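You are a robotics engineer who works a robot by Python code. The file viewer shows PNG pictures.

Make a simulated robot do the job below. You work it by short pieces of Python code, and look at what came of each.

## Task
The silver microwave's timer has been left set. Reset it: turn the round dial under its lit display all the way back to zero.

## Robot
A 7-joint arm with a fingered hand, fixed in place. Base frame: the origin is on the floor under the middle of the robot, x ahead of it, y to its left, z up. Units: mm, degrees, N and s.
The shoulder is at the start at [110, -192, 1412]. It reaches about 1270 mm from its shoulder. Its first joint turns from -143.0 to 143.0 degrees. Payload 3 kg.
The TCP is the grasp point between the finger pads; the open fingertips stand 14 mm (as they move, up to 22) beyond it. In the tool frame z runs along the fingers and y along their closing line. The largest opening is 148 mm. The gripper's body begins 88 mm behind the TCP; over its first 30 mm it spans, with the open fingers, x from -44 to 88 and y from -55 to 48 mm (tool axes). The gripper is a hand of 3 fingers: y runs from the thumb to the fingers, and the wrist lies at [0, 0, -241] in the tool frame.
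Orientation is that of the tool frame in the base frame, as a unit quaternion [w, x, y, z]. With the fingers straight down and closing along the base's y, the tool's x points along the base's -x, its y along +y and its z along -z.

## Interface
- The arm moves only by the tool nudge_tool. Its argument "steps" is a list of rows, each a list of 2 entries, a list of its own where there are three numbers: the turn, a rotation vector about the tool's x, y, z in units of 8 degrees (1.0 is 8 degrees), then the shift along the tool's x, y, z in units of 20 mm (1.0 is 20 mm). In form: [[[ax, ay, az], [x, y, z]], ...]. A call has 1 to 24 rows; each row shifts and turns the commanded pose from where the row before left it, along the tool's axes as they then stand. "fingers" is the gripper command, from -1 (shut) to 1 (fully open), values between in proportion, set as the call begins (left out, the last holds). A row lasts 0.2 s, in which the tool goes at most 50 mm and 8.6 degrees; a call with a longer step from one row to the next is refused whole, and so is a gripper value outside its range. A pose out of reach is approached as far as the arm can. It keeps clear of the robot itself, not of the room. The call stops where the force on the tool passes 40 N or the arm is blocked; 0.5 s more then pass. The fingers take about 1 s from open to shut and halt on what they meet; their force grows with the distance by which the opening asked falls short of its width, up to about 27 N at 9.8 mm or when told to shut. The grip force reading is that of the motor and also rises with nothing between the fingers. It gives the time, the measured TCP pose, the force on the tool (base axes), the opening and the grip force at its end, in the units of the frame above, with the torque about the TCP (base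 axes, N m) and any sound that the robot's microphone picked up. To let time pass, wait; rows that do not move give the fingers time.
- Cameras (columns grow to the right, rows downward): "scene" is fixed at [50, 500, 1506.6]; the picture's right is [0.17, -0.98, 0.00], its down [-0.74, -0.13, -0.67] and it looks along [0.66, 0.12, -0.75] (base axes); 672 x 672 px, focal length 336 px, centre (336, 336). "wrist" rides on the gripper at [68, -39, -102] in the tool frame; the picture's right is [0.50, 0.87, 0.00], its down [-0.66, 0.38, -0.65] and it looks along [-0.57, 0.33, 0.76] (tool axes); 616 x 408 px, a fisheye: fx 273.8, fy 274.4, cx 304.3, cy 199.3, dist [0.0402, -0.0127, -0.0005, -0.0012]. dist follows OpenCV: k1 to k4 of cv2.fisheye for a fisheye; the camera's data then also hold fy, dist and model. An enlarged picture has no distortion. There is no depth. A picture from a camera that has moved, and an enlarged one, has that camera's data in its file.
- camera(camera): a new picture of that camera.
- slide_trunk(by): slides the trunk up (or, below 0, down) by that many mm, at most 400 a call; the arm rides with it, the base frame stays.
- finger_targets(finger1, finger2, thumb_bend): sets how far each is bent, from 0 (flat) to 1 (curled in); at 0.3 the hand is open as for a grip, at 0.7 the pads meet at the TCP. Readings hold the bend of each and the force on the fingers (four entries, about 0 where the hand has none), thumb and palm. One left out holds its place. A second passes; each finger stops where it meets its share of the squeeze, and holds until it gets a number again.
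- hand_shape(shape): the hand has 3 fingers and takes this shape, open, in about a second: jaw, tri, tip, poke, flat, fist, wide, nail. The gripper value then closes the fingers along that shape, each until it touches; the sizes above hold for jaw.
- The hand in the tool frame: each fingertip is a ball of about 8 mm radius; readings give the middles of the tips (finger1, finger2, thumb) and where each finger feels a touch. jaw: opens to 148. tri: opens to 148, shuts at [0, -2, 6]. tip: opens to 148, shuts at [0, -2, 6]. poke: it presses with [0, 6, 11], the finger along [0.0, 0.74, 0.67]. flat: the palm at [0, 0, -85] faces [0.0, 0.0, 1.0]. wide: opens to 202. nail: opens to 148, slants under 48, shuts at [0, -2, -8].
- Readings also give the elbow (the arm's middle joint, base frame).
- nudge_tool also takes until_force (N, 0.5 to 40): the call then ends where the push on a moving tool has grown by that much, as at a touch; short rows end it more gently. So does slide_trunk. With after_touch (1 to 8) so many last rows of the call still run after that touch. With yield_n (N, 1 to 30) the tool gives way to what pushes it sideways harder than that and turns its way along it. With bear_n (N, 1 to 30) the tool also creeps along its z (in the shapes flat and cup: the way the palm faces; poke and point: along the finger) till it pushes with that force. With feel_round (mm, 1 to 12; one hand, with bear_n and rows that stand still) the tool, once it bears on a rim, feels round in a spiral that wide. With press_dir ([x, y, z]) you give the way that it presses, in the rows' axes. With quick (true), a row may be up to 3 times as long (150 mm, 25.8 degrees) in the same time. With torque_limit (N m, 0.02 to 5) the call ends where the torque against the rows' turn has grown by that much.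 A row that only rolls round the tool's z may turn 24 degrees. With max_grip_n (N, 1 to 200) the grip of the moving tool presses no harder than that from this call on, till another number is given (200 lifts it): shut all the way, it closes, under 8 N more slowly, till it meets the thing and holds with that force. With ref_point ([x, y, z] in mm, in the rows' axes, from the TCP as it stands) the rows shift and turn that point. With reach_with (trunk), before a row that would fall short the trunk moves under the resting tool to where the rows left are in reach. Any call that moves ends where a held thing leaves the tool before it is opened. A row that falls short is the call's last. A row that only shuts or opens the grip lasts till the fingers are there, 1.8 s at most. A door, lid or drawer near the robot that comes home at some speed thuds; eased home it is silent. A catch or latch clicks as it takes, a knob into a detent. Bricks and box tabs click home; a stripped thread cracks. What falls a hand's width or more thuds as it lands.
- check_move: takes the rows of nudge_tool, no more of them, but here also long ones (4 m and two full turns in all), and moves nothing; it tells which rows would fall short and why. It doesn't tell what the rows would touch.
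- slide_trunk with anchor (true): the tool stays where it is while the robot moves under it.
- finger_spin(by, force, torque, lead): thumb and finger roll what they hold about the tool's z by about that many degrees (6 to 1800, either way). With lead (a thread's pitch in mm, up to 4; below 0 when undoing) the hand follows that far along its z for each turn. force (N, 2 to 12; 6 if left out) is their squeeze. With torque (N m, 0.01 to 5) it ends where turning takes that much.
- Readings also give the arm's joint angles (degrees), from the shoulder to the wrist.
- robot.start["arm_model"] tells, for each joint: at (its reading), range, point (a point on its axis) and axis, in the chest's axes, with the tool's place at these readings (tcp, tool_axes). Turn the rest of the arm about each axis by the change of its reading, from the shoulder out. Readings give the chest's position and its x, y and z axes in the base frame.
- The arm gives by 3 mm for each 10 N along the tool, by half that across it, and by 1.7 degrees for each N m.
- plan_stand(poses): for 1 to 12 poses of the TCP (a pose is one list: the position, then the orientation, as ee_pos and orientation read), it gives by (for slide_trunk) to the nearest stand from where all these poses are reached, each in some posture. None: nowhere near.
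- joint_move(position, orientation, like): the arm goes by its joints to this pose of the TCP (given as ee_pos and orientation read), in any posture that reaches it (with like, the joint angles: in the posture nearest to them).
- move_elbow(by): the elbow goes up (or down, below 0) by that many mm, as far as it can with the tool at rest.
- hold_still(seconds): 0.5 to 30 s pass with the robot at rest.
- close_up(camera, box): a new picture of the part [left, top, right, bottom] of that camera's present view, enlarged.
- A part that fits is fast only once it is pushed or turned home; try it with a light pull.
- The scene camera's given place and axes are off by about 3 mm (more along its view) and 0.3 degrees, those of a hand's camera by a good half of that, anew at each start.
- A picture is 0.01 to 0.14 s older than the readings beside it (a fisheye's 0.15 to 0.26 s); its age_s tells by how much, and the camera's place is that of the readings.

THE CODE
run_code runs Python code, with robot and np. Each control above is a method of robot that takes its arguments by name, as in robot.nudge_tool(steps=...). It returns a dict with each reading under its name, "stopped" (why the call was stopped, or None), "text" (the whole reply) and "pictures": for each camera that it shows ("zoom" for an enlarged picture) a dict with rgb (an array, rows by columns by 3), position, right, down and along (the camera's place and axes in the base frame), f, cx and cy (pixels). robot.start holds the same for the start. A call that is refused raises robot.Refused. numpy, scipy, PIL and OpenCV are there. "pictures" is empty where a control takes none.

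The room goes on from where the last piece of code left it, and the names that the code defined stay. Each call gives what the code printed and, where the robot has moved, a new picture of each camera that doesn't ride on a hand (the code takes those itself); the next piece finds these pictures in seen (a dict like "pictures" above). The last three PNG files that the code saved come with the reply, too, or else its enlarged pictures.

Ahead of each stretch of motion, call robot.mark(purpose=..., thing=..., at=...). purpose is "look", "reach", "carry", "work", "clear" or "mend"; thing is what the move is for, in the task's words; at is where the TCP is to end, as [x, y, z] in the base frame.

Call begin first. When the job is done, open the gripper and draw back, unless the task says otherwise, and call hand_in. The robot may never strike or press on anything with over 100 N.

Request:
begin()

```text
The code runs in /workdir/runs/start0.
t: 0.0
ee_pos: [288.5, 587.7, 1175.6]
orientation: [0.0, 0.0, 1.0, 0.0]
contact_force: [-0.3, 0.7, -0.5]
moment: [0.0, -0.01, 0.0]
opening: 148.0
grasp_force: 0.0
shape: jaw
bend: [0.3, 0.3, 0.3]
finger forces: [0.1, 0.1, 0.0, 0.1, 0.0, 0.0]
fingertips: [[70.6, 41.6, 5.3], [-71.3, 41.3, 5.4], [-0.1, -82.5, 6.3]]
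joint angles: [-52.5, 37.4, -15.5, 2.3, 12.7, -39.3, -2.4]
elbow: [276.1, 329.7, 1422.0]
trunk travel left (down, up): [-530.0, 360.0]
chest position: [1.7, 1.9, 1326.9]
chest axes: [[1.0, 0.0004, -0.0009], [-0.0004, 1.0, -0.0009], [0.0009, 0.0009, 1.0]]
at 0 s; pictures: scene
```

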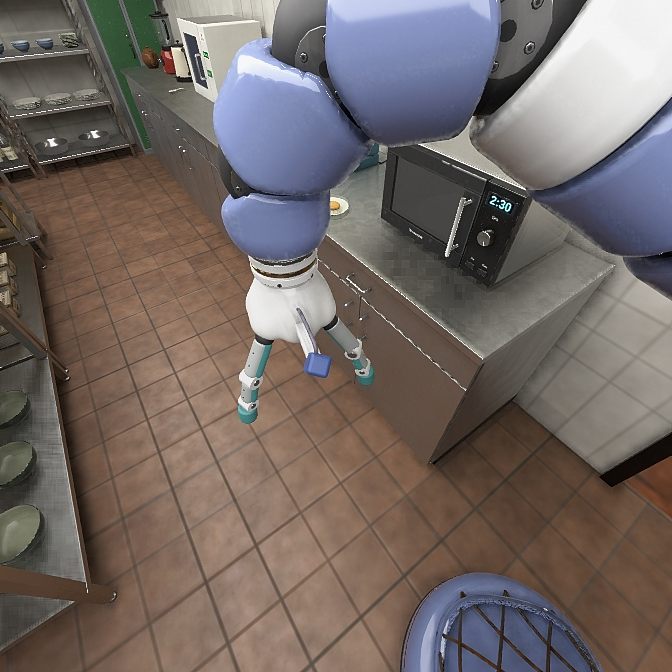

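```python
from PIL import Image
print(robot.start.keys())
print(robot.start['arm_model'])
print(robot.start['text'])
for k,v in robot.start['pictures'].items():
    print(k,{a:b for a,b in v.items() if a!='rgb'})
r=robot.close_up(camera='scene',box=[440,170,552,282])
z1=r['pictures']['zoom']
print({a:b for a,b in z1.items() if a!='rgb'})
Image.fromarray(z1['rgb']).save('z1.png')
r=robot.close_up(camera='scene',box=[350,110,630,390])
z2=r['pictures']['zoom']
Image.fromarray(z2['rgb']).save('z2.png')
r=robot.camera(camera='wrist')
w0=r['pictures']['wrist']
print({a:b for a,b in w0.items() if a!='rgb'})
Image.fromarray(w0['rgb']).save('w0.png')
```

```text
dict_keys(['stopped', 'text', 't', 'ee_pos', 'orientation', 'contact_force', 'moment', 'opening', 'grasp_force', 'shape', 'bend', 'finger forces', 'fingertips', 'joint angles', 'elbow', 'trunk travel left (down, up)', 'chest position', 'chest axes', 'pictures', 'arm_model'])
{'at': [-52.52, 37.43, -15.46, 2.32, 12.74, -39.34, -2.43], 'range': [[-141.0, 141.0], [-24.0, 37.0], [-36.0, 36.0], [-17.0, 37.0], [-164.0, 164.0], [-39.0, 39.0], [-172.0, 172.0]], 'point': [[108.8, -193.4, 85.0], [185.1, -93.9, -83.8], [256.2, 33.6, -24.3], [275.5, 326.8, 97.1], [278.4, 396.9, 134.6], [286.4, 585.0, 89.7], [286.5, 585.1, 29.7]], 'axis': [[0.0009, 0.0009, -1.0], [2.3806, -1.8256, 0.0003], [0.4634, 0.604, -1.8495], [3.8796, -0.5799, 0.7827], [0.0366, 0.8811, 0.4715], [2.9973, -0.1264, 0.0037], [0.0013, 0.0019, -1.0]], 'slides': [False, False, False, False, False, False, False], 'tcp': [286.7, 585.5, -151.0], 'tool_axes': [[-1.0, -0.0002, -0.0013], [-0.0002, 1.0, 0.0019], [0.0013, 0.0019, -1.0]]}
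t: 0.0
ee_pos: [288.5, 587.7, 1175.6]
orientation: [0.0, 0.0, 1.0, 0.0]
contact_force: [-0.3, 0.7, -0.5]
moment: [0.0, -0.01, 0.0]
opening: 148.0
grasp_force: 0.0
shape: jaw
bend: [0.3, 0.3, 0.3]
finger forces: [0.1, 0.1, 0.0, 0.1, 0.0, 0.0]
fingertips: [[70.6, 41.6, 5.3], [-71.3, 41.3, 5.4], [-0.1, -82.5, 6.3]]
joint angles: [-52.5, 37.4, -15.5, 2.3, 12.7, -39.3, -2.4]
elbow: [276.1, 329.7, 1422.0]
trunk travel left (down, up): [-530.0, 360.0]
chest position: [1.7, 1.9, 1326.9]
chest axes: [[1.0, 0.0004, -0.0009], [-0.0004, 1.0, -0.0009], [0.0009, 0.0009, 1.0]]
scene {'position': array([  50. ,  500. , 1506.6]), 'right': array([ 0.1733, -0.9849,  0.    ]), 'down': array([-0.7352, -0.1294, -0.6654]), 'along': array([ 0.6553,  0.1153, -0.7465]), 'f': 336.1, 'cx': 336.0, 'cy': 336.0, 'age_s': 0.094}
wrist {'position': array([ 221.1,  548.6, 1276.1]), 'right': array([-5.015e-01,  8.652e-01, -5.000e-04]), 'down': array([0.6554, 0.3801, 0.6527]), 'along': array([ 0.5648,  0.3269, -0.7577]), 'f': 273.8, 'cx': 304.3, 'cy': 199.3, 'fy': 274.4, 'dist': array([ 0.0402, -0.0127, -0.0005, -0.0012]), 'model': 'fisheye', 'age_s': 0.21}
{'position': array([  50. ,  500. , 1506.6]), 'right': array([ 0.1733, -0.9849,  0.    ]), 'down': array([-0.7352, -0.1294, -0.6654]), 'along': array([ 0.6553,  0.1153, -0.7465]), 'f': 2016.4, 'cx': -624.0, 'cy': 996.0, 'age_s': 0.094}
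{'position': array([ 221.1,  548.6, 1276.1]), 'right': array([-5.015e-01,  8.652e-01, -5.000e-04]), 'down': array([0.6554, 0.3801, 0.6527]), 'along': array([ 0.5648,  0.3269, -0.7577]), 'f': 273.8, 'cx': 304.3, 'cy': 199.3, 'fy': 274.4, 'dist': array([ 0.0402, -0.0127, -0.0005, -0.0012]), 'model': 'fisheye', 'age_s': 0.21}
at 0 s; pictures: z1.png, z2.png, w0.png
```

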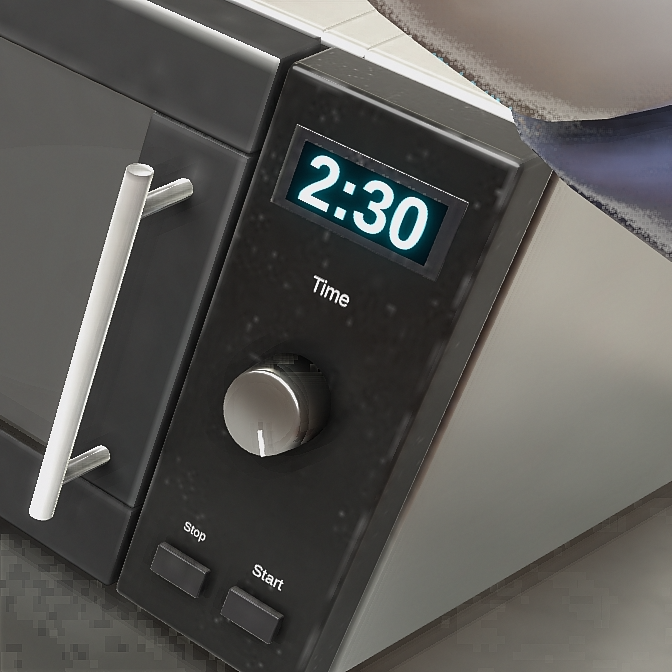

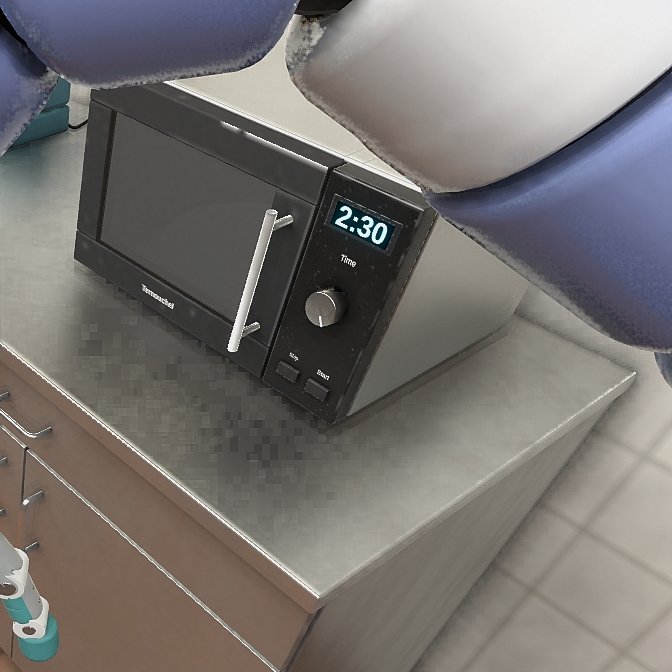

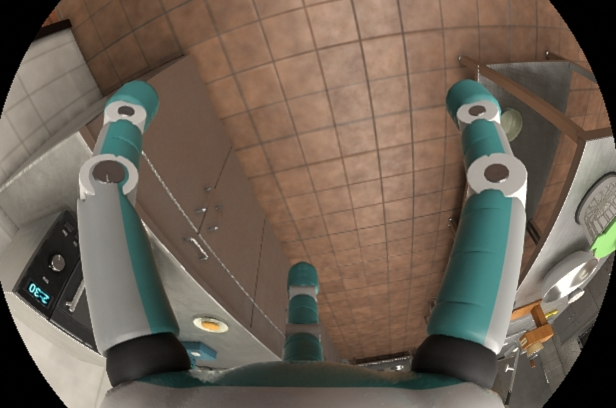

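```python
r=robot.close_up(camera='wrist',box=[10,215,110,315])
wz=r['pictures']['zoom']
print({a:b for a,b in wz.items() if a!='rgb'}, wz['rgb'].shape)
Image.fromarray(wz['rgb']).save('wz.png')
r=robot.close_up(camera='scene',box=[466,218,506,258])
z3=r['pictures']['zoom']
print({a:b for a,b in z3.items() if a!='rgb'}, z3['rgb'].shape)
Image.fromarray(z3['rgb']).save('z3.png')
```

```text
{'position': array([ 221.1,  548.6, 1276.1]), 'right': array([-5.015e-01,  8.652e-01, -5.000e-04]), 'down': array([0.6554, 0.3801, 0.6527]), 'along': array([ 0.5648,  0.3269, -0.7577]), 'f': 296.6, 'cx': 636.0, 'cy': -20.3, 'age_s': 0.21} (616, 616, 3)
{'position': array([  50. ,  500. , 1506.6]), 'right': array([ 0.1733, -0.9849,  0.    ]), 'down': array([-0.7352, -0.1294, -0.6654]), 'along': array([ 0.6553,  0.1153, -0.7465]), 'f': 5377.0, 'cx': -2064.0, 'cy': 1904.0, 'age_s': 0.094} (672, 672, 3)
at 0 s; pictures: wz.png, z3.png
```

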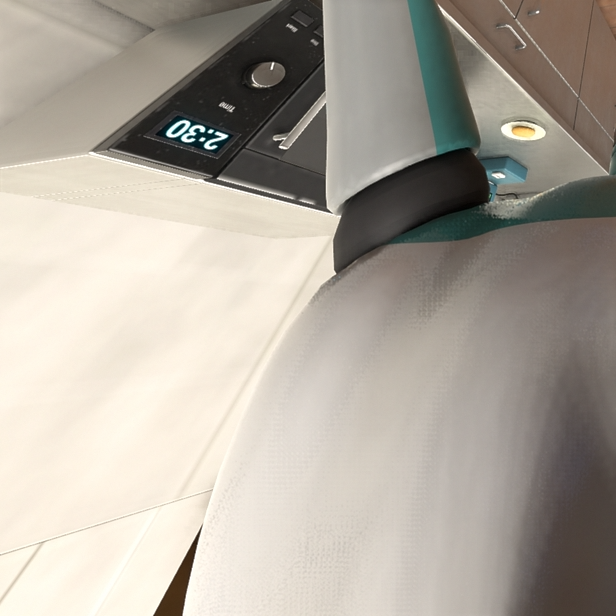

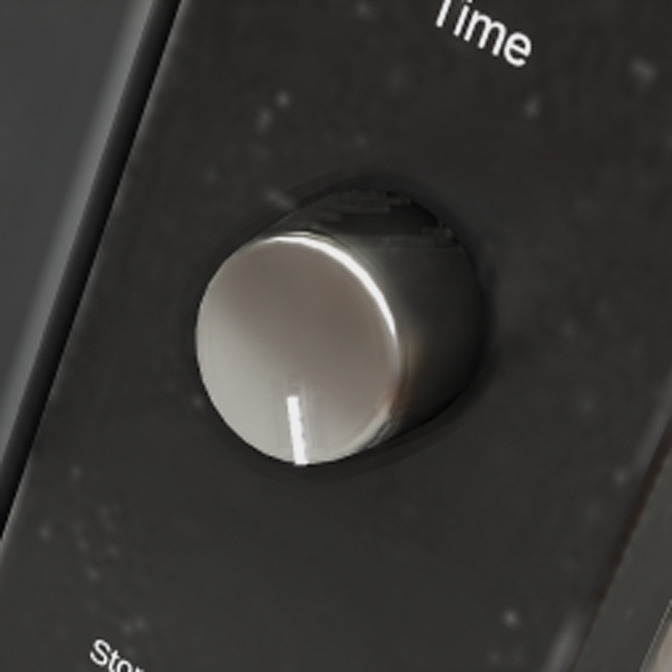

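```python
r=robot.close_up(camera='wrist',box=[25,240,80,295])
wz2=r['pictures']['zoom']
print({a:b for a,b in wz2.items() if a!='rgb'}, wz2['rgb'].shape)
Image.fromarray(wz2['rgb']).save('wz2.png')
def ray(c,u,v):
    d=np.array(c['along'])+np.array(c['right'])*(u-c['cx'])/c['f']+np.array(c['down'])*(v-c['cy'])/c.get('fy',c['f'])
    return np.array(c['position'],float),d/np.linalg.norm(d)
def tri(*rs):
    A=np.zeros((3,3));b=np.zeros(3)
    for p,d in rs:
        M=np.eye(3)-np.outer(d,d);A+=M;b+=M@p
    x=np.linalg.solve(A,b)
    return x,[np.linalg.norm(np.cross(x-p,d)) for p,d in rs]
def proj(c,X):
    d=np.array(X)-c['position']
    return np.array([c['cx']+c['f']*(d@c['right'])/(d@c['along']),c['cy']+c['f']*(d@c['down'])/(d@c['along'])])
print(tri(ray(z3,298,349),ray(wz,268,74)))
```

```text
{'position': array([ 221.1,  548.6, 1276.1]), 'right': array([-5.015e-01,  8.652e-01, -5.000e-04]), 'down': array([0.6554, 0.3801, 0.6527]), 'along': array([ 0.5648,  0.3269, -0.7577]), 'f': 1017.4, 'cx': 1679.5, 'cy': -75.6, 'age_s': 0.21} (616, 616, 3)
(array([ 886.59493166,  251.09602738, 1014.74736907]), [np.float64(1.0163993118811097), np.float64(1.0163993118809669)])
at 0 s; pictures: wz2.png
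```

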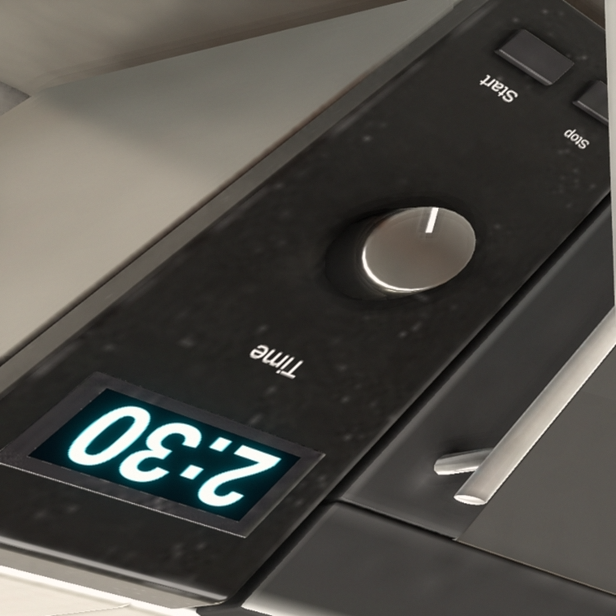

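```python
np.set_printoptions(precision=1,suppress=True)
F={'dial':((z3,298,349),(wz2,418,249)),'pin':((z3,292,397),(wz2,430,232)),'pout':((z3,301,464),(wz2,434,208)),
'TL':((z1,298,125),(wz2,247,537)),'BL':((z1,271,200),(wz2,325,453)),'BR':((z1,436,279),(wz2,97,372)),
'htop':((z1,139,171),(wz2,470,498)),'Time':((z1,331,291),(wz2,277,361)),'Start':((z1,268,577),(wz2,498,89)),'Stop':((z1,194,531),(wz2,577,138))}
for k,(a,b) in F.items(): print(k,tri(ray(*a),ray(*b)))
def onz(r,z):
    p,d=r;return p+d*(z-p[2])/d[2]
def hd(c,a,b,z=1000):
    A=onz(ray(c,*a),z);B=onz(ray(c,*b),z);d=B-A
    return np.degrees(np.arctan2(d[1],d[0])),A,B
print(hd(z1,(298,125),(468,203),1120))
print(hd(z2,(76,262),(331,424),900))
print(hd(z2,(92,99),(424,211),1150))
print(hd(z2,(0,340),(319,598),880))
print(hd(z2,(319,598),(634,373),880))
print(hd(wz2,(325,453),(97,372),1100))
```

```text
dial (array([ 887. ,  251.2, 1014.8]), [np.float64(0.7048751281177211), np.float64(0.7048751281176855)])
pin (array([ 886. ,  249.8, 1006.6]), [np.float64(0.584648355028635), np.float64(0.5846483550285315)])
pout (array([878.7, 246.7, 998.8]), [np.float64(0.6451709378123187), np.float64(0.6451709378126081)])
TL (array([ 935. ,  264.9, 1120.2]), [np.float64(0.29076019702854), np.float64(0.29076019702862577)])
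BL (array([ 935.3,  264.7, 1087. ]), [np.float64(1.0256550934013164), np.float64(1.025655093401217)])
BR (array([ 877. ,  207.1, 1087.8]), [np.float64(0.518929974922632), np.float64(0.5189299749225064)])
htop (array([ 935.4,  322. , 1095. ]), [np.float64(0.9355210367902472), np.float64(0.935521036789921)])
Time (array([ 905.3,  236.4, 1064.2]), [np.float64(0.55632508596781), np.float64(0.5563250859679657)])
Start (array([886.7, 221.9, 930.7]), [np.float64(0.7196468897861545), np.float64(0.7196468897860425)])
Stop (array([919.9, 251.9, 929.2]), [np.float64(1.1640985390028558), np.float64(1.1640985390028193)])
(np.float64(-135.1694980233805), array([ 936. ,  264.9, 1120. ]), array([ 877.9,  207.2, 1120. ]))
(np.float64(-134.24714731854897), array([1150.3,  531.1,  900. ]), array([836.8, 209.3, 900. ]))
(np.float64(-124.31717368761669), array([1067.8,  531. , 1150. ]), array([ 845.8,  205.8, 1150. ]))
(np.float64(-135.4594879702596), array([965.9, 615.4, 880. ]), array([588. , 243.6, 880. ]))
(np.float64(-44.48782791548028), array([588. , 243.6, 880. ]), array([1034.4, -194.8,  880. ]))
(np.float64(-132.69100920152803), array([ 883.9,  284.2, 1100. ]), array([ 833.3,  229.4, 1100. ]))
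at 0 s; pictures: none, as the robot has not moved
```

```python
from scipy.spatial.transform import Rotation as Ro, Slerp
def Rq(q): return Ro.from_quat([q[1],q[2],q[3],q[0]])
def qR(R): 
    q=R.as_quat(); return [q[3],q[0],q[1],q[2]]
n=np.array([np.cos(np.radians(-45)),np.sin(np.radians(-45)),0]); up=np.array([0,0,1.]); rt=np.cross(n,up)
print(rt)
D=np.array([887,251.2,1014.8])
def onplane(r,P,nn):
    p,d=r;return p+d*((P-p)@nn)/(d@nn)
for uv in [(196,340),(400,350),(290,232),(305,465),(225,270),(370,428),(365,265),(228,425)]:
    X=onplane(ray(z3,*uv),D,n)-D; print(uv,round(X@rt,1),round(X@up,1),round(np.linalg.norm(X),1))
for k,(a,b) in F.items():
    X=tri(ray(*a),ray(*b))[0]-D; print(k,np.array([X@rt,X@up,X@n]))
p0=np.array(robot.start['ee_pos']);R0=Rq(robot.start['orientation'])
Rmin=Ro.from_rotvec(np.cross([0,0,-1],n)*np.pi/2)*R0
def rows_from(poses,p,R):
    rows=[]
    for P,Q in poses:
        rows.append([list(np.degrees((R.inv()*Q).as_rotvec())/8),list(R.inv().apply(P-p)/20)])
        p,R=P,Q
    return rows
def line(p,R,P,Q,N):
    s=Slerp([0,1],Ro.concatenate([R,Q]))
    return [(p+(P-p)*t,s(t)) for t in np.linspace(0,1,N+1)[1:]]
for roll in [-30,0,30,60]:
    R1=Rmin*Ro.from_euler('z',roll,degrees=True)
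    poses=line(p0,R0,D-n*80,R1,12)+[(D,R1)]+[(D,R1*Ro.from_euler('z',-a,degrees=True)) for a in range(20,181,20)]
    r=robot.check_move(steps=rows_from(poses,p0,R0))
    print(roll,r['text'])
```

```text
[-0.7 -0.7  0. ]
(196, 340) -18.7 -7.3 20.0
(400, 350) 16.2 8.8 18.5
(290, 232) -9.3 17.6 19.8
(305, 465) 7.8 -17.3 19.0
(225, 270) -18.0 6.2 19.0
(370, 428) 16.3 -5.7 17.2
(365, 265) 5.2 18.7 19.4
(228, 425) -7.8 -17.9 19.5
dial [-0. -0.  0.]
pin [ 1.7 -8.2  0.3]
pout [  9.1 -16.   -2.7]
TL [-43.7 105.4  24.3]
BL [-43.7  72.2  24.6]
BR [38.3 73.  24.1]
htop [-84.3  80.2 -15.8]
Time [-2.5 49.4 23.4]
Start [ 20.9 -84.1  20.6]
Stop [-23.7 -85.6  22.8]
-30 would fall short: row 1, 2, 3, 4, 5, 6, 7, 8, 9, 10, 11, 12, 13, 14, 15, 16, 17, 18, 19, 20, 21, 22 (row 1: joint 2, 6 at its end (1 is at the shoulder); short by 44.0 mm and 7.0 degrees; no clear posture reaches the last pose from here; it does with the tool turned by [5.0, 5.0, 13.0] degrees about the base axes; with reach_with the robot looks for a place from which the rows are in reach)
fingertips at the last pose, as now bent (base frame): [[932.0, 287.0, 1073.0], [835.0, 190.0, 1036.0], [906.0, 261.0, 936.0]]
0 would fall short: row 1, 2, 3, 4, 5, 8, 9, 10, 11, 12, 13, 14, 15, 16, 17, 18, 19, 20, 21, 22 (row 1: joint 2, 6 at its end (1 is at the shoulder); short by 44.0 mm and 7.0 degrees; no clear posture reaches the last pose from here; it does with the tool turned by [8.0, 7.0, 11.0] degrees about the base axes; with reach_with the robot looks for a place from which the rows are in reach)
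fingertips at the last pose, as now bent (base frame): [[905.0, 261.0, 1093.0], [834.0, 190.0, 993.0], [931.0, 287.0, 956.0]]
30 would fall short: row 1, 2, 3, 4, 10, 11, 12, 13, 14, 15, 16, 17, 18, 19, 20, 21, 22 (row 1: joint 2, 6 at its end (1 is at the shoulder); short by 43.0 mm and 7.0 degrees; no clear posture reaches the last pose from here; it does with the tool turned by [3.0, 3.0, 14.0] degrees about the base axes; with reach_with the robot looks for a place from which the rows are in reach)
fingertips at the last pose, as now bent (base frame): [[875.0, 231.0, 1094.0], [850.0, 205.0, 957.0], [947.0, 302.0, 994.0]]
60 would fall short: row 1, 2, 11, 12, 13, 14, 15, 16, 17, 18, 19, 20, 21, 22 (row 1: joint 2, 6 at its end (1 is at the shoulder); short by 17.0 mm and 3.0 degrees; no clear posture reaches the last pose from here; it does with the tool turned by [-3.0, -3.0, 14.0] degrees about the base axes; with reach_with the robot looks for a place from which the rows are in reach)
fingertips at the last pose, as now bent (base frame): [[850.0, 205.0, 1073.0], [876.0, 231.0, 935.0], [947.0, 302.0, 1036.0]]
at 0 s; pictures: scene
```

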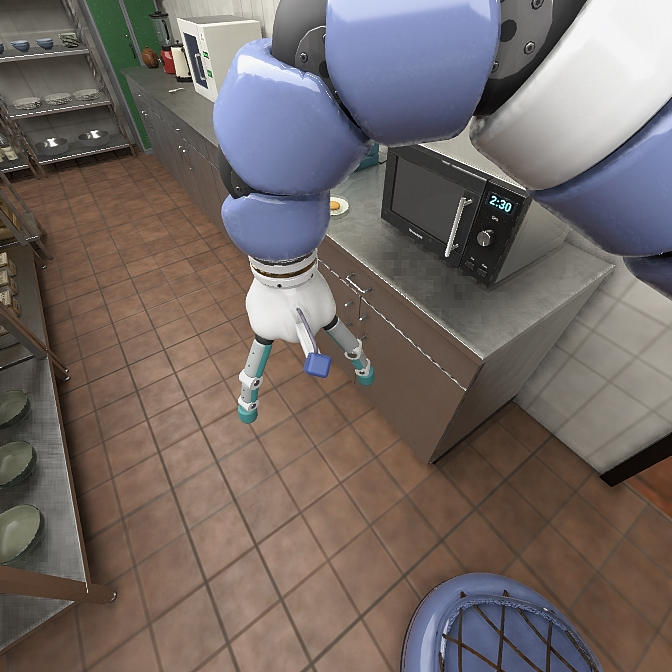

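```python
for roll in [-30,0,30,60,90]:
    R1=Rmin*Ro.from_euler('z',roll,degrees=True)
    poses=[(D-n*80,R1),(D,R1)]+[(D,R1*Ro.from_euler('z',-a,degrees=True)) for a in range(45,181,45)]
    r=robot.plan_stand(poses=[list(P)+qR(Q) for P,Q in poses])
    print(roll,r['text'])
am=robot.start['arm_model']
AT=np.array(am['at']);PT=np.array(am['point']);AX=np.array(am['axis']);RG=np.array(am['range'])
C0=np.array(robot.start['chest position'])
def fk(q,dz=0,full=False):
    R=Ro.identity();t=np.zeros(3);pts=[]
    for i in range(7):
        pts.append(R.apply(PT[i])+t+C0+[0,0,dz])
        Ri=Ro.from_rotvec(AX[i]*np.radians(q[i]-AT[i]))
        t=R.apply(PT[i]-Ri.apply(PT[i]))+t;R=R*Ri
    P=R.apply(am['tcp'])+t+C0+[0,0,dz];Q=R*Ro.from_matrix(np.array(am['tool_axes']).T)
    return (P,Q,np.array(pts)) if full else (P,Q)
print(fk(AT,0,True))
from scipy.optimize import least_squares
def ik(P,Q,q0,dz=0,w=0.02):
    sc=np.linalg.norm(AX,axis=1)
    def f(q):
        p,R=fk(q,dz);return np.r_[p-P,np.degrees((R*Q.inv()).as_rotvec())*5,w*(q-q0)*sc]
    s=least_squares(f,np.clip(q0,RG[:,0]+.01,RG[:,1]-.01),bounds=(RG[:,0],RG[:,1]))
    return s.x,np.linalg.norm(s.fun[:3]),np.linalg.norm(s.fun[3:6])/5
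rng=np.random.default_rng(0)
for dz in [0,-100,-200,-300,-400]:
    print('dz',dz)
    for k in range(6):
        q0=AT if k==0 else rng.uniform(RG[:,0],RG[:,1])*0.7
        q,e,a=ik(D,Rmin,q0,dz)
        print('  ',q,round(e,1),round(a,1),fk(q,dz,True)[2][3])
```

```text
-30 by: None
0 by: None
30 by: None
60 by: None
90 by: None
(array([ 288.4,  587.4, 1175.9]), Rotation.from_matrix(array([[-1., -0.,  0.],
                            [-0.,  1.,  0.],
                            [-0.,  0., -1.]])), array([[ 110.5, -191.5, 1411.9],
       [ 186.8,  -92. , 1243.1],
       [ 257.9,   35.5, 1302.6],
       [ 277.2,  328.7, 1424. ],
       [ 280.1,  398.8, 1461.5],
       [ 288.1,  586.9, 1416.6],
       [ 288.2,  587. , 1356.6]]))
dz 0
   [-40.8  23.4  -8.8   0.3 -91.9 -32.7 -27.2] 33.6 5.6 [ 461.   265.6 1107.4]
   [ -40.5   27.6    4.9   -8.8   75.8   23.5 -172. ] 63.5 12.8 [ 582.6  169.1 1204.5]
   [-40.8  23.4  -8.8   0.3 -91.9 -32.7 -27.2] 33.6 5.6 [ 461.   265.6 1107.3]
   [  76.4  -24.   -36.     4.6  -98.2   14.8 -172. ] 191.7 36.1 [ 398.7   -7.7 1146.4]
   [-40.8  23.5   4.5   0.7  89.2  23.8 152. ] 33.5 5.6 [ 564.1  161.9 1104.1]
   [-40.8  23.4  -8.8   0.3 -91.9 -32.7 -27.2] 33.6 5.6 [ 461.   265.6 1107.4]
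dz -100
   [-40.9  25.9  -8.8   0.4 -91.3 -33.4 -34.7] 19.7 3.3 [ 470.1  275.6 1064.9]
   [-40.9  25.9  -8.8   0.4 -91.3 -33.4 -34.8] 19.7 3.3 [ 470.   275.7 1064.7]
   [-40.9  25.9  -8.8   0.4 -91.3 -33.4 -34.8] 19.7 3.3 [ 470.1  275.6 1064.7]
   [-40.9  25.9  -8.8   0.4 -91.4 -33.4 -34.8] 19.7 3.3 [ 470.1  275.6 1064.7]
   [-40.9  25.9  -8.8   0.4 -91.3 -33.4 -34.7] 19.7 3.3 [ 470.1  275.6 1064.8]
   [ -38.2   30.9    3.2  -11.1   75.    24.3 -172. ] 63.5 13.2 [ 587.3  165.5 1184.8]
dz -200
   [-41.   28.5  -8.8   0.5 -90.8 -33.8 -42.5] 13.6 2.3 [ 474.4  280.3 1026.3]
   [-41.   28.5   4.5   0.6  90.2  24.9 137.2] 13.5 2.3 [ 578.4  177.3 1025.2]
   [-41.   28.5  -8.8   0.5 -90.8 -33.8 -42.6] 13.6 2.3 [ 474.4  280.2 1026.3]
   [-41.   28.5  -8.8   0.5 -90.8 -33.8 -42.6] 13.6 2.3 [ 474.4  280.3 1026.2]
   [-41.   28.5   4.5   0.6  90.2  24.9 137.2] 13.5 2.3 [ 578.4  177.3 1025.2]
   [ -35.5   34.1    1.2  -13.    75.    24.7 -172. ] 71.4 15.1 [ 581.1  154.1 1162.3]
dz -300
   [-41.   31.1  -8.8   0.5 -90.3 -33.7 -50.5] 15.3 2.6 [473.  278.9 988.7]
   [ -33.    37.    -0.7  -14.3   75.    24.4 -172. ] 85.7 18.5 [ 564.9  137.5 1131.4]
   [ 55.6 -24.  -36.   -7.3 107.2 -25.6 -68.2] 189.0 27.9 [314.7  82.6 846.4]
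   [-41.   31.1  -8.8   0.6 -90.3 -33.7 -50.5] 15.3 2.6 [473.  278.9 988.5]
   [ 80.9 -24.  -36.   -5.4 -69.9  16.5 119.9] 199.7 28.8 [412.1 -30.7 846.4]
   [-41.   31.1  -8.8   0.6 -90.3 -33.7 -50.5] 15.3 2.6 [473.  278.9 988.5]
dz -400
   [-40.9  33.6  -8.8   0.6 -89.8 -33.1 -58.2] 24.9 4.2 [466.3 271.7 948.7]
   [ -34.4   37.     0.5  -12.5   70.9   25.3 -172. ] 113.6 24.9 [ 563.9  138.1 1031.4]
   [ 56.8 -24.  -36.   -9.5 105.3 -24.9 -77.1] 215.2 30.8 [320.6  78.1 746.4]
   [-40.9  33.6  -8.8   0.6 -89.8 -33.1 -58.2] 24.9 4.2 [466.3 271.7 948.7]
   [-40.9  33.6  -8.8   0.6 -89.8 -33.1 -58.2] 24.9 4.2 [466.3 271.7 948.6]
   [-34.9  25.1 -18.   31.8 -71.4 -25.  172. ] 158.3 42.7 [426.8 281.8 757.7]
at 0 s; pictures: scene
```

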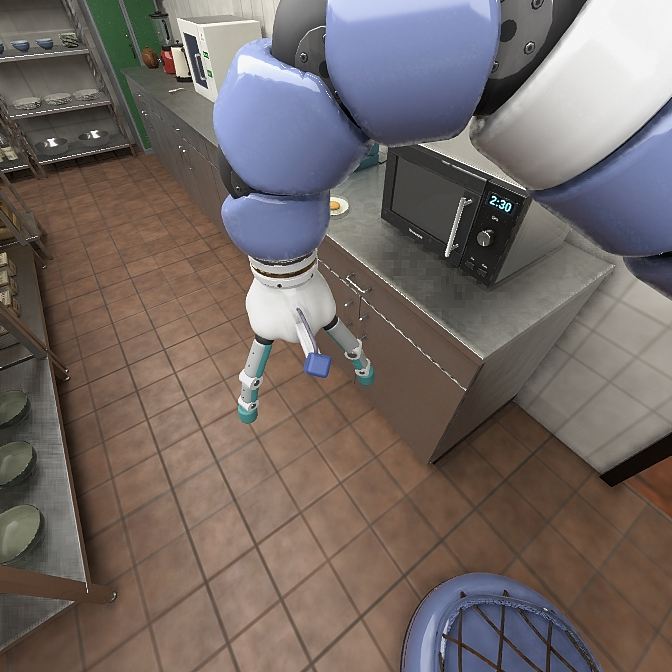

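```python
for lean in [0,2,4,5,6,7,8,10,12,15]:
    R1=Ro.from_euler('z',lean,degrees=True)*Rmin
    r=robot.plan_stand(poses=[list(D)+qR(R1)])
    r2=robot.plan_stand(poses=[list(D-R1.apply([0,0,1])*60)+qR(R1),list(D)+qR(R1)])
    q,e,a=ik(D,R1,AT,-230)
    print(lean,r['text'],r2['text'],q,round(e,1),round(a,1))
```

```text
0 by: None by: None [-41.   29.3  -8.8   0.5 -90.7 -33.8 -44.9] 13.2 2.2
2 by: None by: None [-41.   29.3  -8.8   0.5 -90.7 -33.4 -44.9] 8.3 1.4
4 by: -300.0 by: -300.0 [-40.9  29.3  -8.8   0.5 -90.6 -33.  -44.9] 3.4 0.6
5 by: -300.0 by: -300.0 [-40.9  29.3  -8.9   0.4 -90.6 -32.8 -44.7] 0.9 0.2
6 by: -300.0 by: -300.0 [-38.9  30.3 -10.3  -1.8 -88.7 -32.8 -38.8] 0.0 0.0
7 by: -300.0 by: -300.0 [-36.9  30.9 -11.9  -3.1 -87.4 -32.8 -35.4] 0.0 0.0
8 by: -300.0 by: -300.0 [-35.2  31.4 -13.2  -3.9 -86.4 -32.7 -33.1] 0.0 0.0
10 by: -300.0 by: -300.0 [-32.2  32.  -15.6  -5.1 -84.9 -32.4 -29.8] 0.0 0.0
12 by: -300.0 by: -300.0 [-29.5  32.5 -17.7  -5.9 -83.6 -32.  -27.5] 0.0 0.0
15 by: -200.0 by: -200.0 [-25.8  33.  -20.5  -6.8 -82.1 -31.3 -24.8] 0.0 0.0
at 0 s; pictures: scene
```

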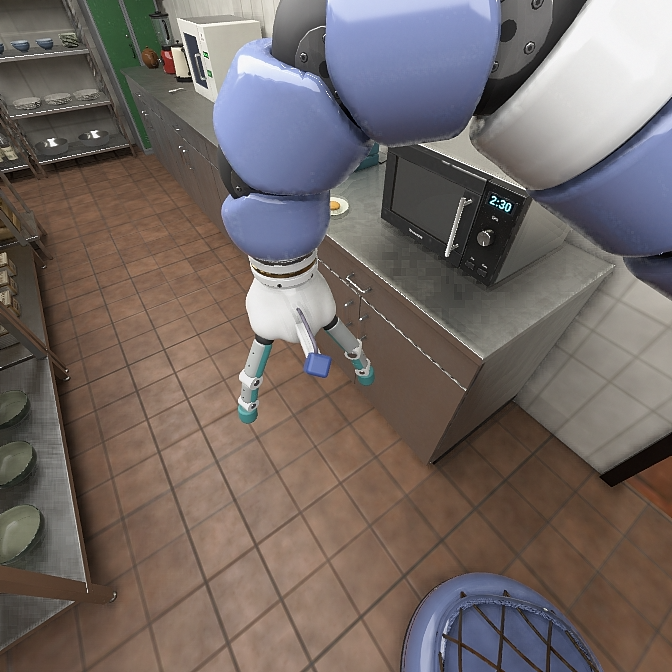

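```python
sc=robot.start['pictures']['scene']
PP=D+n*24
print('mw bottom',onplane(ray(z2,331,424),PP,n), onplane(ray(z2,76,262),PP,n))
print('cab foot',onz(ray(sc,431,462),0),'shelf foot',onz(ray(sc,113,597),0),onz(ray(sc,66,374),0))
foot=onz(ray(sc,431,462),0)
for z in [860,880,900,920]: print(z,onz(ray(z2,319,598),z))
r=robot.close_up(camera='wrist',box=[30,70,190,230]); wz3=r['pictures']['zoom']; Image.fromarray(wz3['rgb']).save('wz3.png')
DZ=-230
Rg=Ro.from_euler('z',6.5,degrees=True)*Rmin*Ro.from_euler('z',50,degrees=True)
zt=Rg.apply([0,0,1])
for d in [120,100,60,30,0,-10]:
    q,e,a=ik(D-zt*d,Rg,np.array([-38,30,-11,-2.5,-88,-33,10]),DZ)
    print(d,q,round(e,1),round(a,1)); 
print(fk(q,DZ,True)[2])
```

```text
mw bottom [867.6 197.9 876.2] [1202.4  532.6  871.3]
cab foot [698.5 179.9   0. ] shelf foot [  13.5 1297.     0. ] [ 843.8 2135.2    0. ]
860 [605.2 235.4 860. ]
880 [588.  243.6 880. ]
900 [570.9 251.8 900. ]
920 [553.7 260.  920. ]
120 [-43.2  31.1 -13.4  -3.2 -85.3 -36.   15.1] 0.0 0.0
100 [-41.8  31.2 -13.4  -3.3 -85.3 -35.5  15.4] 0.0 0.0
60 [-39.6  31.2 -13.   -3.3 -85.9 -34.5  15.4] 0.0 0.0
30 [-38.3  31.  -12.4  -3.1 -86.8 -33.7  14.7] 0.0 0.0
0 [-37.5  30.7 -11.5  -2.4 -88.  -32.9  13. ] 0.0 0.0
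-10 [-37.3  30.5 -11.   -2.1 -88.5 -32.6  12.1] 0.0 0.0
[[ 110.5 -191.5 1181.9]
 [ 210.2 -115.4 1013.1]
 [ 321.5   -3.9 1017.3]
 [ 482.5  268.9 1044.2]
 [ 522.8  336.8 1034.6]
 [ 706.4  394.8 1014.8]
 [ 753.4  357.4 1014.8]]
at 0 s; pictures: wz3.png
```

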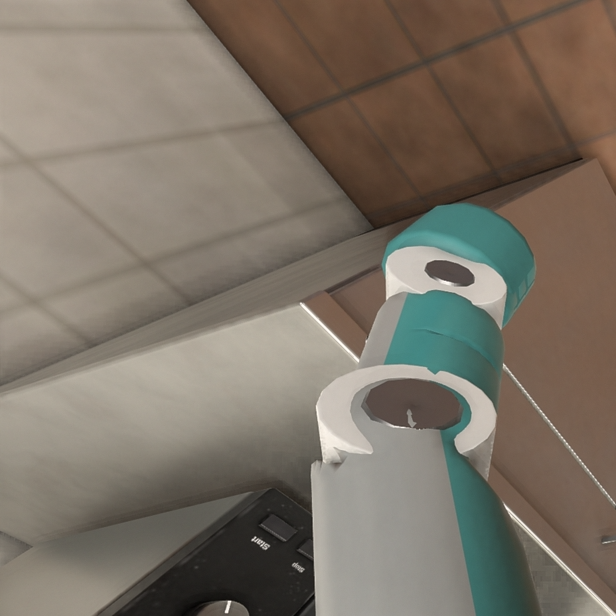

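```python
print(tri(ray(z2,319,598),ray(wz3,301,302)))
qa=AT.copy()
qb,e,a=ik(D-zt*100,Rg,np.array([-41,31,-13,-3,-85,-35,15]),DZ)
N=18
ss=np.linspace(0,1,N+1)[1:]
ss=ss*0.5+0.5*(3*ss**2-2*ss**3)
path=[fk(qa+(qb-qa)*s,0) for s in ss]
rows=rows_from(path,p0,R0)
for (P,Q),rw in zip(path,rows): print(P+[0,0,DZ],Q.apply([0,0,100]),round(np.linalg.norm(rw[0])*8,1),round(np.linalg.norm(rw[1])*20,1))
print(robot.check_move(steps=rows)['text'])
```

```text
(array([603.9, 235.8, 860.9]), [np.float64(0.4197623652083916), np.float64(0.4197623652084684)])
[312.7 582.9 937. ] [  4.1  -1.5 -99.9] 3.6 26.2
[343.1 575.9 926.8] [  9.1  -3.9 -99.5] 4.5 32.8
[378.3 565.6 916.2] [ 15.   -7.1 -98.6] 5.3 38.2
[417.4 551.9 906.3] [ 21.4 -11.2 -97. ] 5.9 42.6
[458.9 534.5 898. ] [ 28.3 -16.  -94.6] 6.4 45.8
[501.6 513.8 892.3] [ 35.3 -21.6 -91. ] 6.7 47.8
[544.1 490.3 889.9] [ 42.2 -27.7 -86.3] 7.0 48.6
[585.3 465.  891.3] [ 48.7 -34.  -80.4] 7.1 48.3
[624.1 439.1 896.5] [ 54.8 -40.2 -73.4] 7.1 47.0
[659.7 413.8 905.4] [ 60.1 -46.1 -65.3] 7.0 44.6
[691.7 390.2 917.3] [ 64.7 -51.3 -56.4] 6.8 41.4
[719.5 369.4 931.6] [ 68.6 -55.5 -47.1] 6.5 37.7
[743.3 351.8 947.3] [ 71.6 -58.8 -37.6] 6.2 33.5
[763.2 337.9 963.4] [ 74.  -61.  -28.4] 5.7 29.1
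[779.3 327.6 978.9] [ 75.7 -62.3 -19.7] 5.2 24.6
[792.  320.4 993. ] [ 76.9 -62.8 -11.9] 4.6 20.3
[ 801.7  316.  1005.2] [ 77.8 -62.7  -5.3] 3.8 16.2
[ 808.7  313.5 1014.8] [ 78.3 -62.3  -0. ] 3.1 12.2
every row is in reach
fingertips at the last pose, as now bent (base frame): [[842.0, 346.0, 1177.0], [834.0, 336.0, 1319.0], [762.0, 245.0, 1237.0]]
at 0 s; pictures: scene
```

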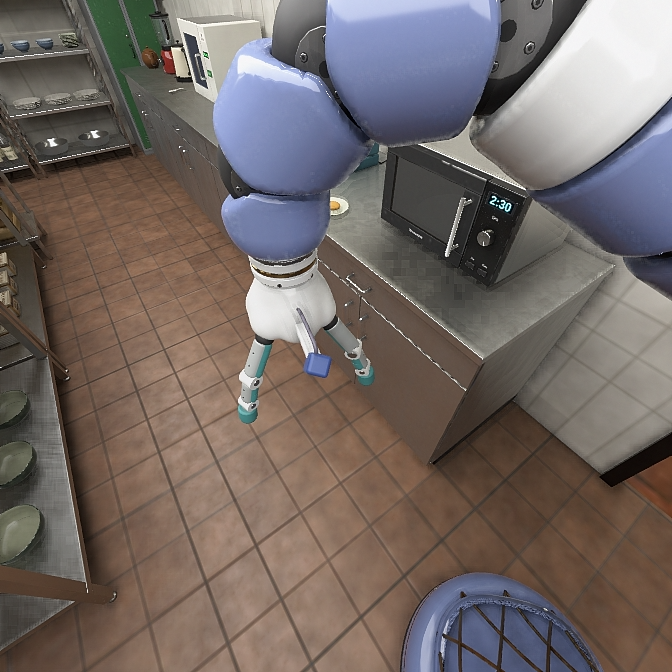

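```python
robot.mark(purpose='reach',thing='round dial of the silver microwave',at=[float(x) for x in D-zt*100])
r=robot.nudge_tool(steps=rows,fingers=-0.1)
print(r['text'])
print(fk(np.array(r['joint angles']),r['chest position'][2]-C0[2],True), path[-1][0])
w1=robot.camera(camera='wrist')['pictures']['wrist']; Image.fromarray(w1['rgb']).save('w1.png')
```

```text
t: 5.0
ee_pos: [809.5, 312.3, 1244.1]
orientation: [0.677, 0.261, 0.658, -0.202]
contact_force: [-0.1, -1.1, 0.2]
moment: [-0.02, 0.0, 0.05]
opening: 65.6
grasp_force: 0.0
shape: jaw
bend: [0.52, 0.52, 0.53]
finger forces: [0.0, 0.0, 0.1, 0.1, 0.0, 0.1]
fingertips: [[35.8, 21.3, 5.7], [-35.4, 20.4, 6.2], [-0.1, -40.4, 5.8]]
joint angles: [-41.1, 35.5, -14.0, -6.7, -78.9, -34.8, 17.6]
elbow: [417.3, 295.3, 1302.5]
joints allow a turn about the tool's z of: [170.0, -190.0]
trunk travel left (down, up): [-530.0, 360.0]
chest position: [1.5, 1.1, 1321.9]
chest axes: [[1.0, 0.0, -0.0016], [0.0, 1.0, -0.0007], [0.0016, 0.0007, 1.0]]
(array([ 797.7,  290.1, 1327.1]), Rotation.from_matrix(array([[ 0.1,  0.6,  0.8],
                            [ 0.1,  0.8, -0.6],
                            [-1. ,  0.1, -0. ]])), array([[ 110.5, -191.5, 1406.9],
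       [ 205. , -109. , 1238.1],
       [ 303.9,    5.3, 1282.7],
       [ 404.2,  290.5, 1381.2],
       [ 435.2,  361.8, 1364.7],
       [ 608.7,  439.2, 1327.6],
       [ 655.8,  402. , 1327.5]])) [ 808.7  313.5 1244.8]
at 5 s; pictures: scene, w1.png
```

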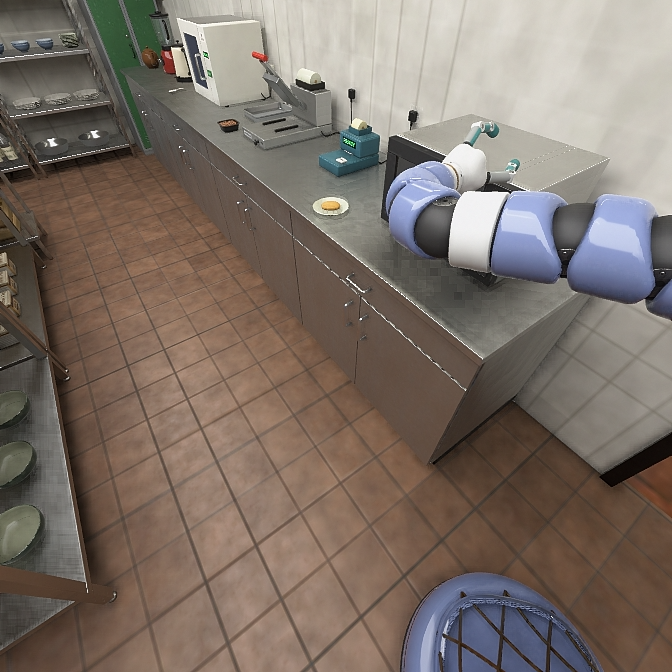

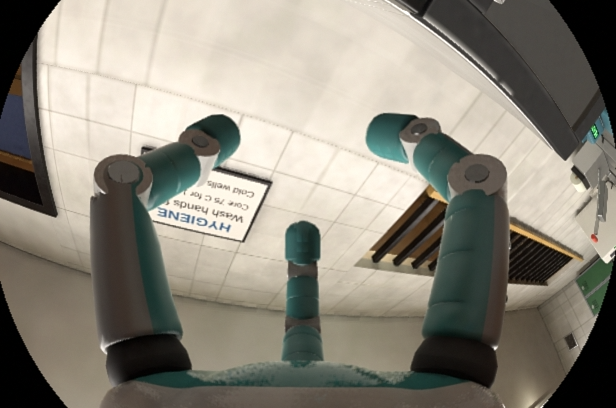

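```python
r=robot.slide_trunk(by=-229)
print(r['text'])
w2=robot.camera(camera='wrist')['pictures']['wrist']; Image.fromarray(w2['rgb']).save('w2.png')
print({a:b for a,b in w2.items() if a!='rgb'})
```

```text
t: 8.2
ee_pos: [809.1, 312.5, 1015.8]
orientation: [0.677, 0.262, 0.657, -0.203]
contact_force: [-0.3, -0.7, -0.5]
moment: [0.0, -0.01, 0.01]
opening: 65.6
grasp_force: 0.1
shape: jaw
bend: [0.52, 0.52, 0.53]
finger forces: [0.0, 0.0, 0.0, 0.1, 0.0, 0.0]
fingertips: [[35.8, 21.3, 5.7], [-35.4, 20.4, 6.2], [-0.1, -40.4, 5.8]]
joint angles: [-41.4, 35.4, -13.8, -6.8, -79.0, -34.8, 18.1]
elbow: [415.2, 295.9, 1074.4]
trunk travel left (down, up): [-301.0, 589.0]
chest position: [2.0, 1.0, 1100.3]
chest axes: [[1.0, 0.0, -0.0016], [0.0, 1.0, -0.0006], [0.0016, 0.0006, 1.0]]
{'position': array([709.7, 348.6, 944.6]), 'right': array([ 0.6,  0.7, -0.4]), 'down': array([-0.3,  0.7,  0.7]), 'along': array([ 0.8, -0.3,  0.6]), 'f': 273.8, 'cx': 304.3, 'cy': 199.3, 'fy': 274.4, 'dist': array([ 0., -0., -0., -0.]), 'model': 'fisheye', 'age_s': 0.211}
at 8 s; pictures: scene, w2.png
```

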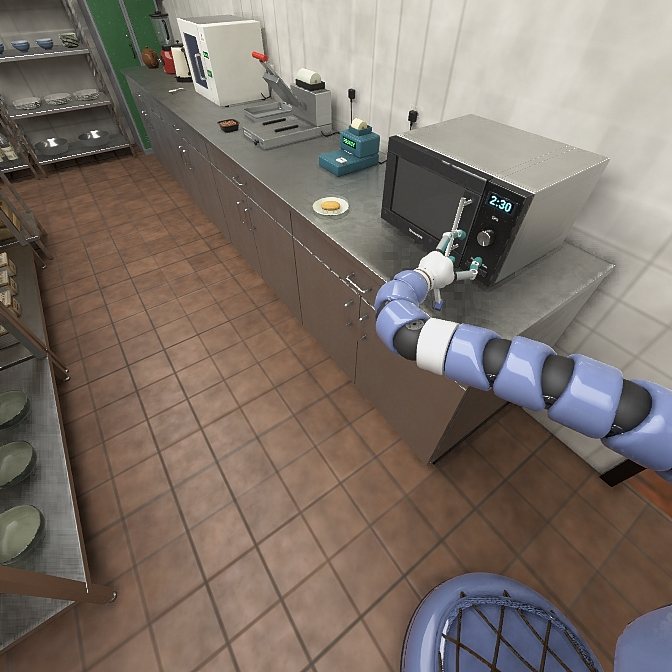

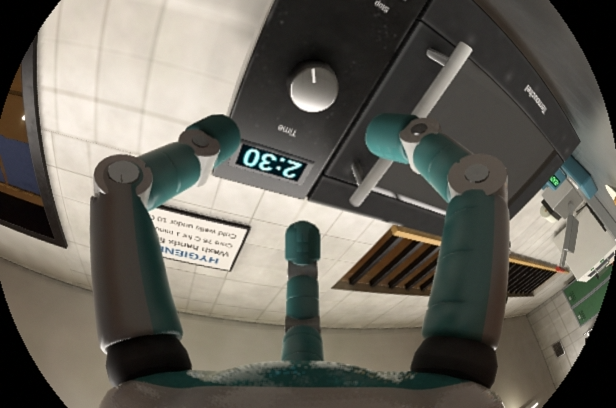

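```python
wa=robot.close_up(camera='wrist',box=[265,40,365,140])['pictures']['zoom']; Image.fromarray(wa['rgb']).save('wa.png')
wb=robot.close_up(camera='wrist',box=[215,0,445,230])['pictures']['zoom']; Image.fromarray(wb['rgb']).save('wb.png')
print(proj(wa,D),wa['f'],wb['f'])
```

```text
[251.1 427.2] 1404.5 564.5
at 8 s; pictures: wa.png, wb.png
```

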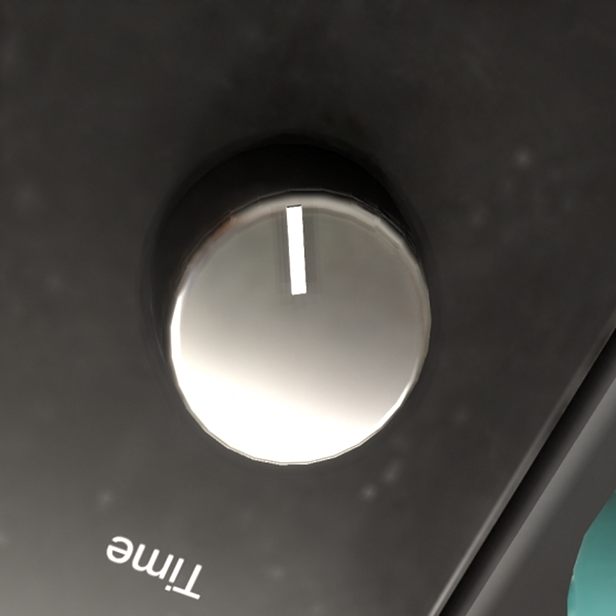

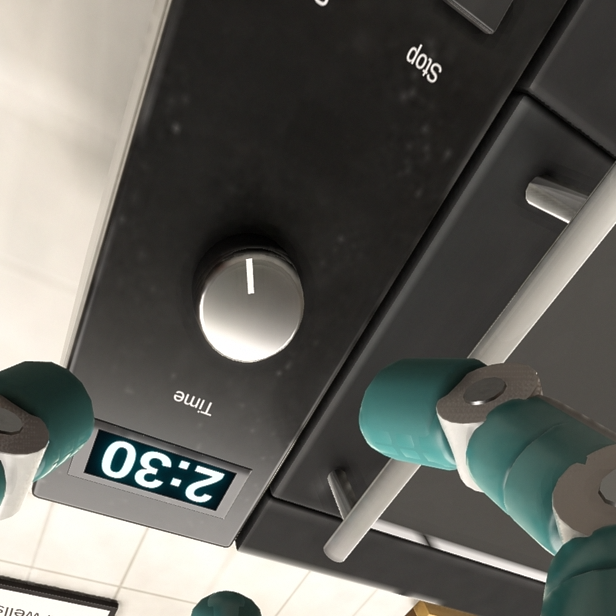

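```python
G={'dial':(wa,301,332),'pin':(wa,298.5,294),'pout':(wa,294,206),'Time':(wa,155,567),'Stop':(wb,424,65),'htop':(wb,335,553)}
for k in G:
    a,b=F[k]
    print(k,'sc+w2',tri(ray(*a),ray(*G[k])),'w0+w2',tri(ray(*b),ray(*G[k]))[0],'all',tri(ray(*a),ray(*b),ray(*G[k]))[0])
# weighted
def triw(rs,sig):
    A=np.zeros((3,3));b=np.zeros(3)
    for (p,d),s in zip(rs,sig):
        M=(np.eye(3)-np.outer(d,d))/s**2;A+=M;b+=M@p
    x=np.linalg.solve(A,b);return x,[round(float(np.linalg.norm(np.cross(x-p,d))),1) for p,d in rs]
X={}
for k in G:
    a,b=F[k]; X[k],e=triw([ray(*a),ray(*b),ray(*G[k])],[6,4.5,2]); print(k,X[k],e,round(X[k]@n,1))
D2=X['dial']
for uv in [(171,340),(430,315),(300,195),(292,464),(205,245),(390,413),(395,235),(205,428)]:
    Y=onplane(ray(wa,*uv),D2,n)-D2; print(uv,round(Y@rt,1),round(Y@up,1),round(np.linalg.norm(Y),1))
```

```text
dial sc+w2 (array([ 903.1,  245.2, 1005. ]), [np.float64(1.8669070553206302), np.float64(1.866907055320746)]) w0+w2 [ 907.5  241.1 1006.1] all [ 904.1  244.1 1005.9]
pin sc+w2 (array([897.7, 245. , 999.2]), [np.float64(1.7735344307597163), np.float64(1.7735344307596268)]) w0+w2 [900.9 241.9 999.9] all [898.5 244.3 999.8]
pout sc+w2 (array([893.8, 240.8, 989.1]), [np.float64(1.8212660166365762), np.float64(1.821266016636659)]) w0+w2 [898.3 236.6 989.8] all [894.8 239.7 989.8]
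Time sc+w2 (array([ 916.2,  231.7, 1058.2]), [np.float64(1.8498039177057455), np.float64(1.8498039177056889)]) w0+w2 [ 918.7  229.  1059.5] all [ 916.9  231.1 1059. ]
Stop sc+w2 (array([934.1, 246.9, 919.8]), [np.float64(1.896684739835823), np.float64(1.8966847398357232)]) w0+w2 [939.3 242.5 918.6] all [934.4 246.1 920.2]
htop sc+w2 (array([ 949.8,  318.6, 1088.9]), [np.float64(1.3700557460183922), np.float64(1.370055746018338)]) w0+w2 [ 951.5  316.5 1090.3] all [ 950.   317.9 1089.6]
dial [ 905.1  242.5 1005.5] [4.0, 1.6, 0.4] 468.5
pin [899.  242.8 999.5] [3.5, 1.3, 0.5] 464.0
pout [895.8 238.1 989.3] [3.8, 1.6, 0.5] 465.0
Time [ 917.2  229.6 1058.8] [3.5, 1.4, 0.5] 486.2
Stop [935.9 244.4 919.2] [3.7, 1.1, 0.4] 489.0
htop [ 950.7  317.2 1089.7] [2.9, 1.3, 0.1] 448.0
(171, 340) 18.1 8.5 20.0
(430, 315) -16.6 -10.1 19.5
(300, 195) 9.1 -17.3 19.5
(292, 464) -7.6 19.1 20.6
(205, 245) 18.8 -5.9 19.7
(390, 413) -18.4 5.6 19.2
(395, 235) -6.1 -18.0 19.0
(205, 428) 7.8 19.0 20.5
at 8 s; pictures: none, as the robot has not moved
```

```python
def fitc(c,uvs,nd):
    P=np.array([onplane(ray(c,*uv),n*nd,n) for uv in uvs]); a=P@rt;b=P@up
    s=np.linalg.lstsq(np.c_[2*a,2*b,np.ones(len(a))],a*a+b*b,rcond=None)[0]
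    return n*nd+rt*s[0]+up*s[1],np.sqrt(s[2]+s[0]**2+s[1]**2)
rim=[(171,340),(430,315),(300,195),(292,464),(205,245),(390,413),(395,235),(205,428)]
D3,rad=fitc(wa,rim,466);print(D3,rad)
pc=np.array(r['ee_pos']);Rc=Rq(r['orientation'])
for lean in [4,5,6,6.5,7,8,9]:
    Rg=Ro.from_euler('z',lean,degrees=True)*Rmin*Ro.from_euler('z',50,degrees=True); zt=Rg.apply([0,0,1])
    Pg=D3+n*8.5-zt*6
    poses=line(pc,Rc,Pg,Rg,5)+[(Pg,Rg*Ro.from_euler('z',-a,degrees=True)) for a in range(20,181,20)]
    print(lean,Pg,robot.check_move(steps=rows_from(poses,pc,Rc))['text'].split('\n')[0])
```

```text
[ 902.6  243.6 1005.4] 19.530941790974193
4 [ 904.1  241.5 1005.4] every row is in reach
5 [ 904.   241.4 1005.4] every row is in reach
6 [ 904.   241.4 1005.4] every row is in reach
6.5 [ 903.9  241.3 1005.4] every row is in reach
7 [ 903.9  241.3 1005.4] every row is in reach
8 [ 903.8  241.2 1005.4] every row is in reach
9 [ 903.8  241.1 1005.4] every row is in reach
at 8 s; pictures: scene
```

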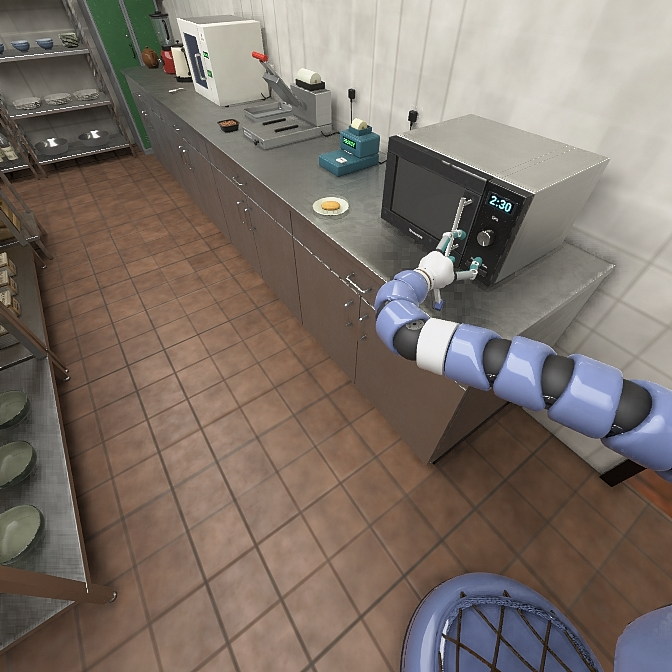

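```python
for lean in [-1,0,1,2,3]:
    Rg=Ro.from_euler('z',lean,degrees=True)*Rmin*Ro.from_euler('z',50,degrees=True); zt=Rg.apply([0,0,1])
    Pg=D3+n*8.5-zt*6
    poses=line(pc,Rc,Pg,Rg,5)+[(Pg,Rg*Ro.from_euler('z',-a,degrees=True)) for a in range(20,181,20)]
    print(lean,Pg,robot.check_move(steps=rows_from(poses,pc,Rc))['text'].split('\n')[0])
print(hd(wb,(84,476),(216,511),1110)[0],hd(wb,(99,430),(235,473),1090)[0],hd(wb,(34,495),(225,547),1140)[0])
print(hd(seen['scene'],(391,139),(526,190),1150)[0],hd(seen['scene'],(526,190),(608,158),1150)[0])
```

```text
-1 [ 904.5  241.9 1005.4] would fall short: row 3, 4, 5, 6, 7, 8, 9, 10, 11, 12, 13, 14 (row 3: the arm can't take that pose from this posture; short by 17.0 mm and 1.0 degrees; no clear posture reaches the last pose from here; it does with the tool turned by [-1.0, -1.0, 15.0] degrees about the base axes; with reach_with the robot looks for a place from which the rows are in reach)
0 [ 904.4  241.8 1005.4] would fall short: row 3, 4, 5, 6, 7, 8, 9, 10, 11, 12, 13, 14 (row 3: the arm can't take that pose from this posture; short by 11.0 mm and 1.0 degrees; no clear posture reaches the last pose from here; it does with the tool turned by [-1.0, -1.0, 15.0] degrees about the base axes; with reach_with the robot looks for a place from which the rows are in reach)
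1 [ 904.3  241.7 1005.4] would fall short: row 4, 5, 6, 7, 8, 9, 10, 11, 12, 13, 14 (row 4: the arm can't take that pose from this posture; short by 22.0 mm and 1.0 degrees; no clear posture reaches the last pose from here; it does with the tool turned by [-1.0, -1.0, 15.0] degrees about the base axes; with reach_with the robot looks for a place from which the rows are in reach)
2 [ 904.2  241.7 1005.4] would fall short: row 4, 5, 6, 7, 8, 9, 10, 11, 12, 13, 14 (row 4: the arm can't take that pose from this posture; short by 8.0 mm and 0.0 degrees; no clear posture reaches the last pose from here; it does with the tool turned by [-1.0, -1.0, 15.0] degrees about the base axes; with reach_with the robot looks for a place from which the rows are in reach)
3 [ 904.2  241.6 1005.4] would fall short: row 5, 6, 7, 8, 9, 10, 11, 12, 13, 14 (row 5: the arm can't take that pose from this posture; short by 17.0 mm and 1.0 degrees; no clear posture reaches the last pose from here; it does with the tool turned by [-1.0, -1.0, 15.0] degrees about the base axes; with reach_with the robot looks for a place from which the rows are in reach)
42.954455950830415 44.61513669864159 45.510418106454296
-130.1653419108126 -47.16520587062463
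at 8 s; pictures: scene
```

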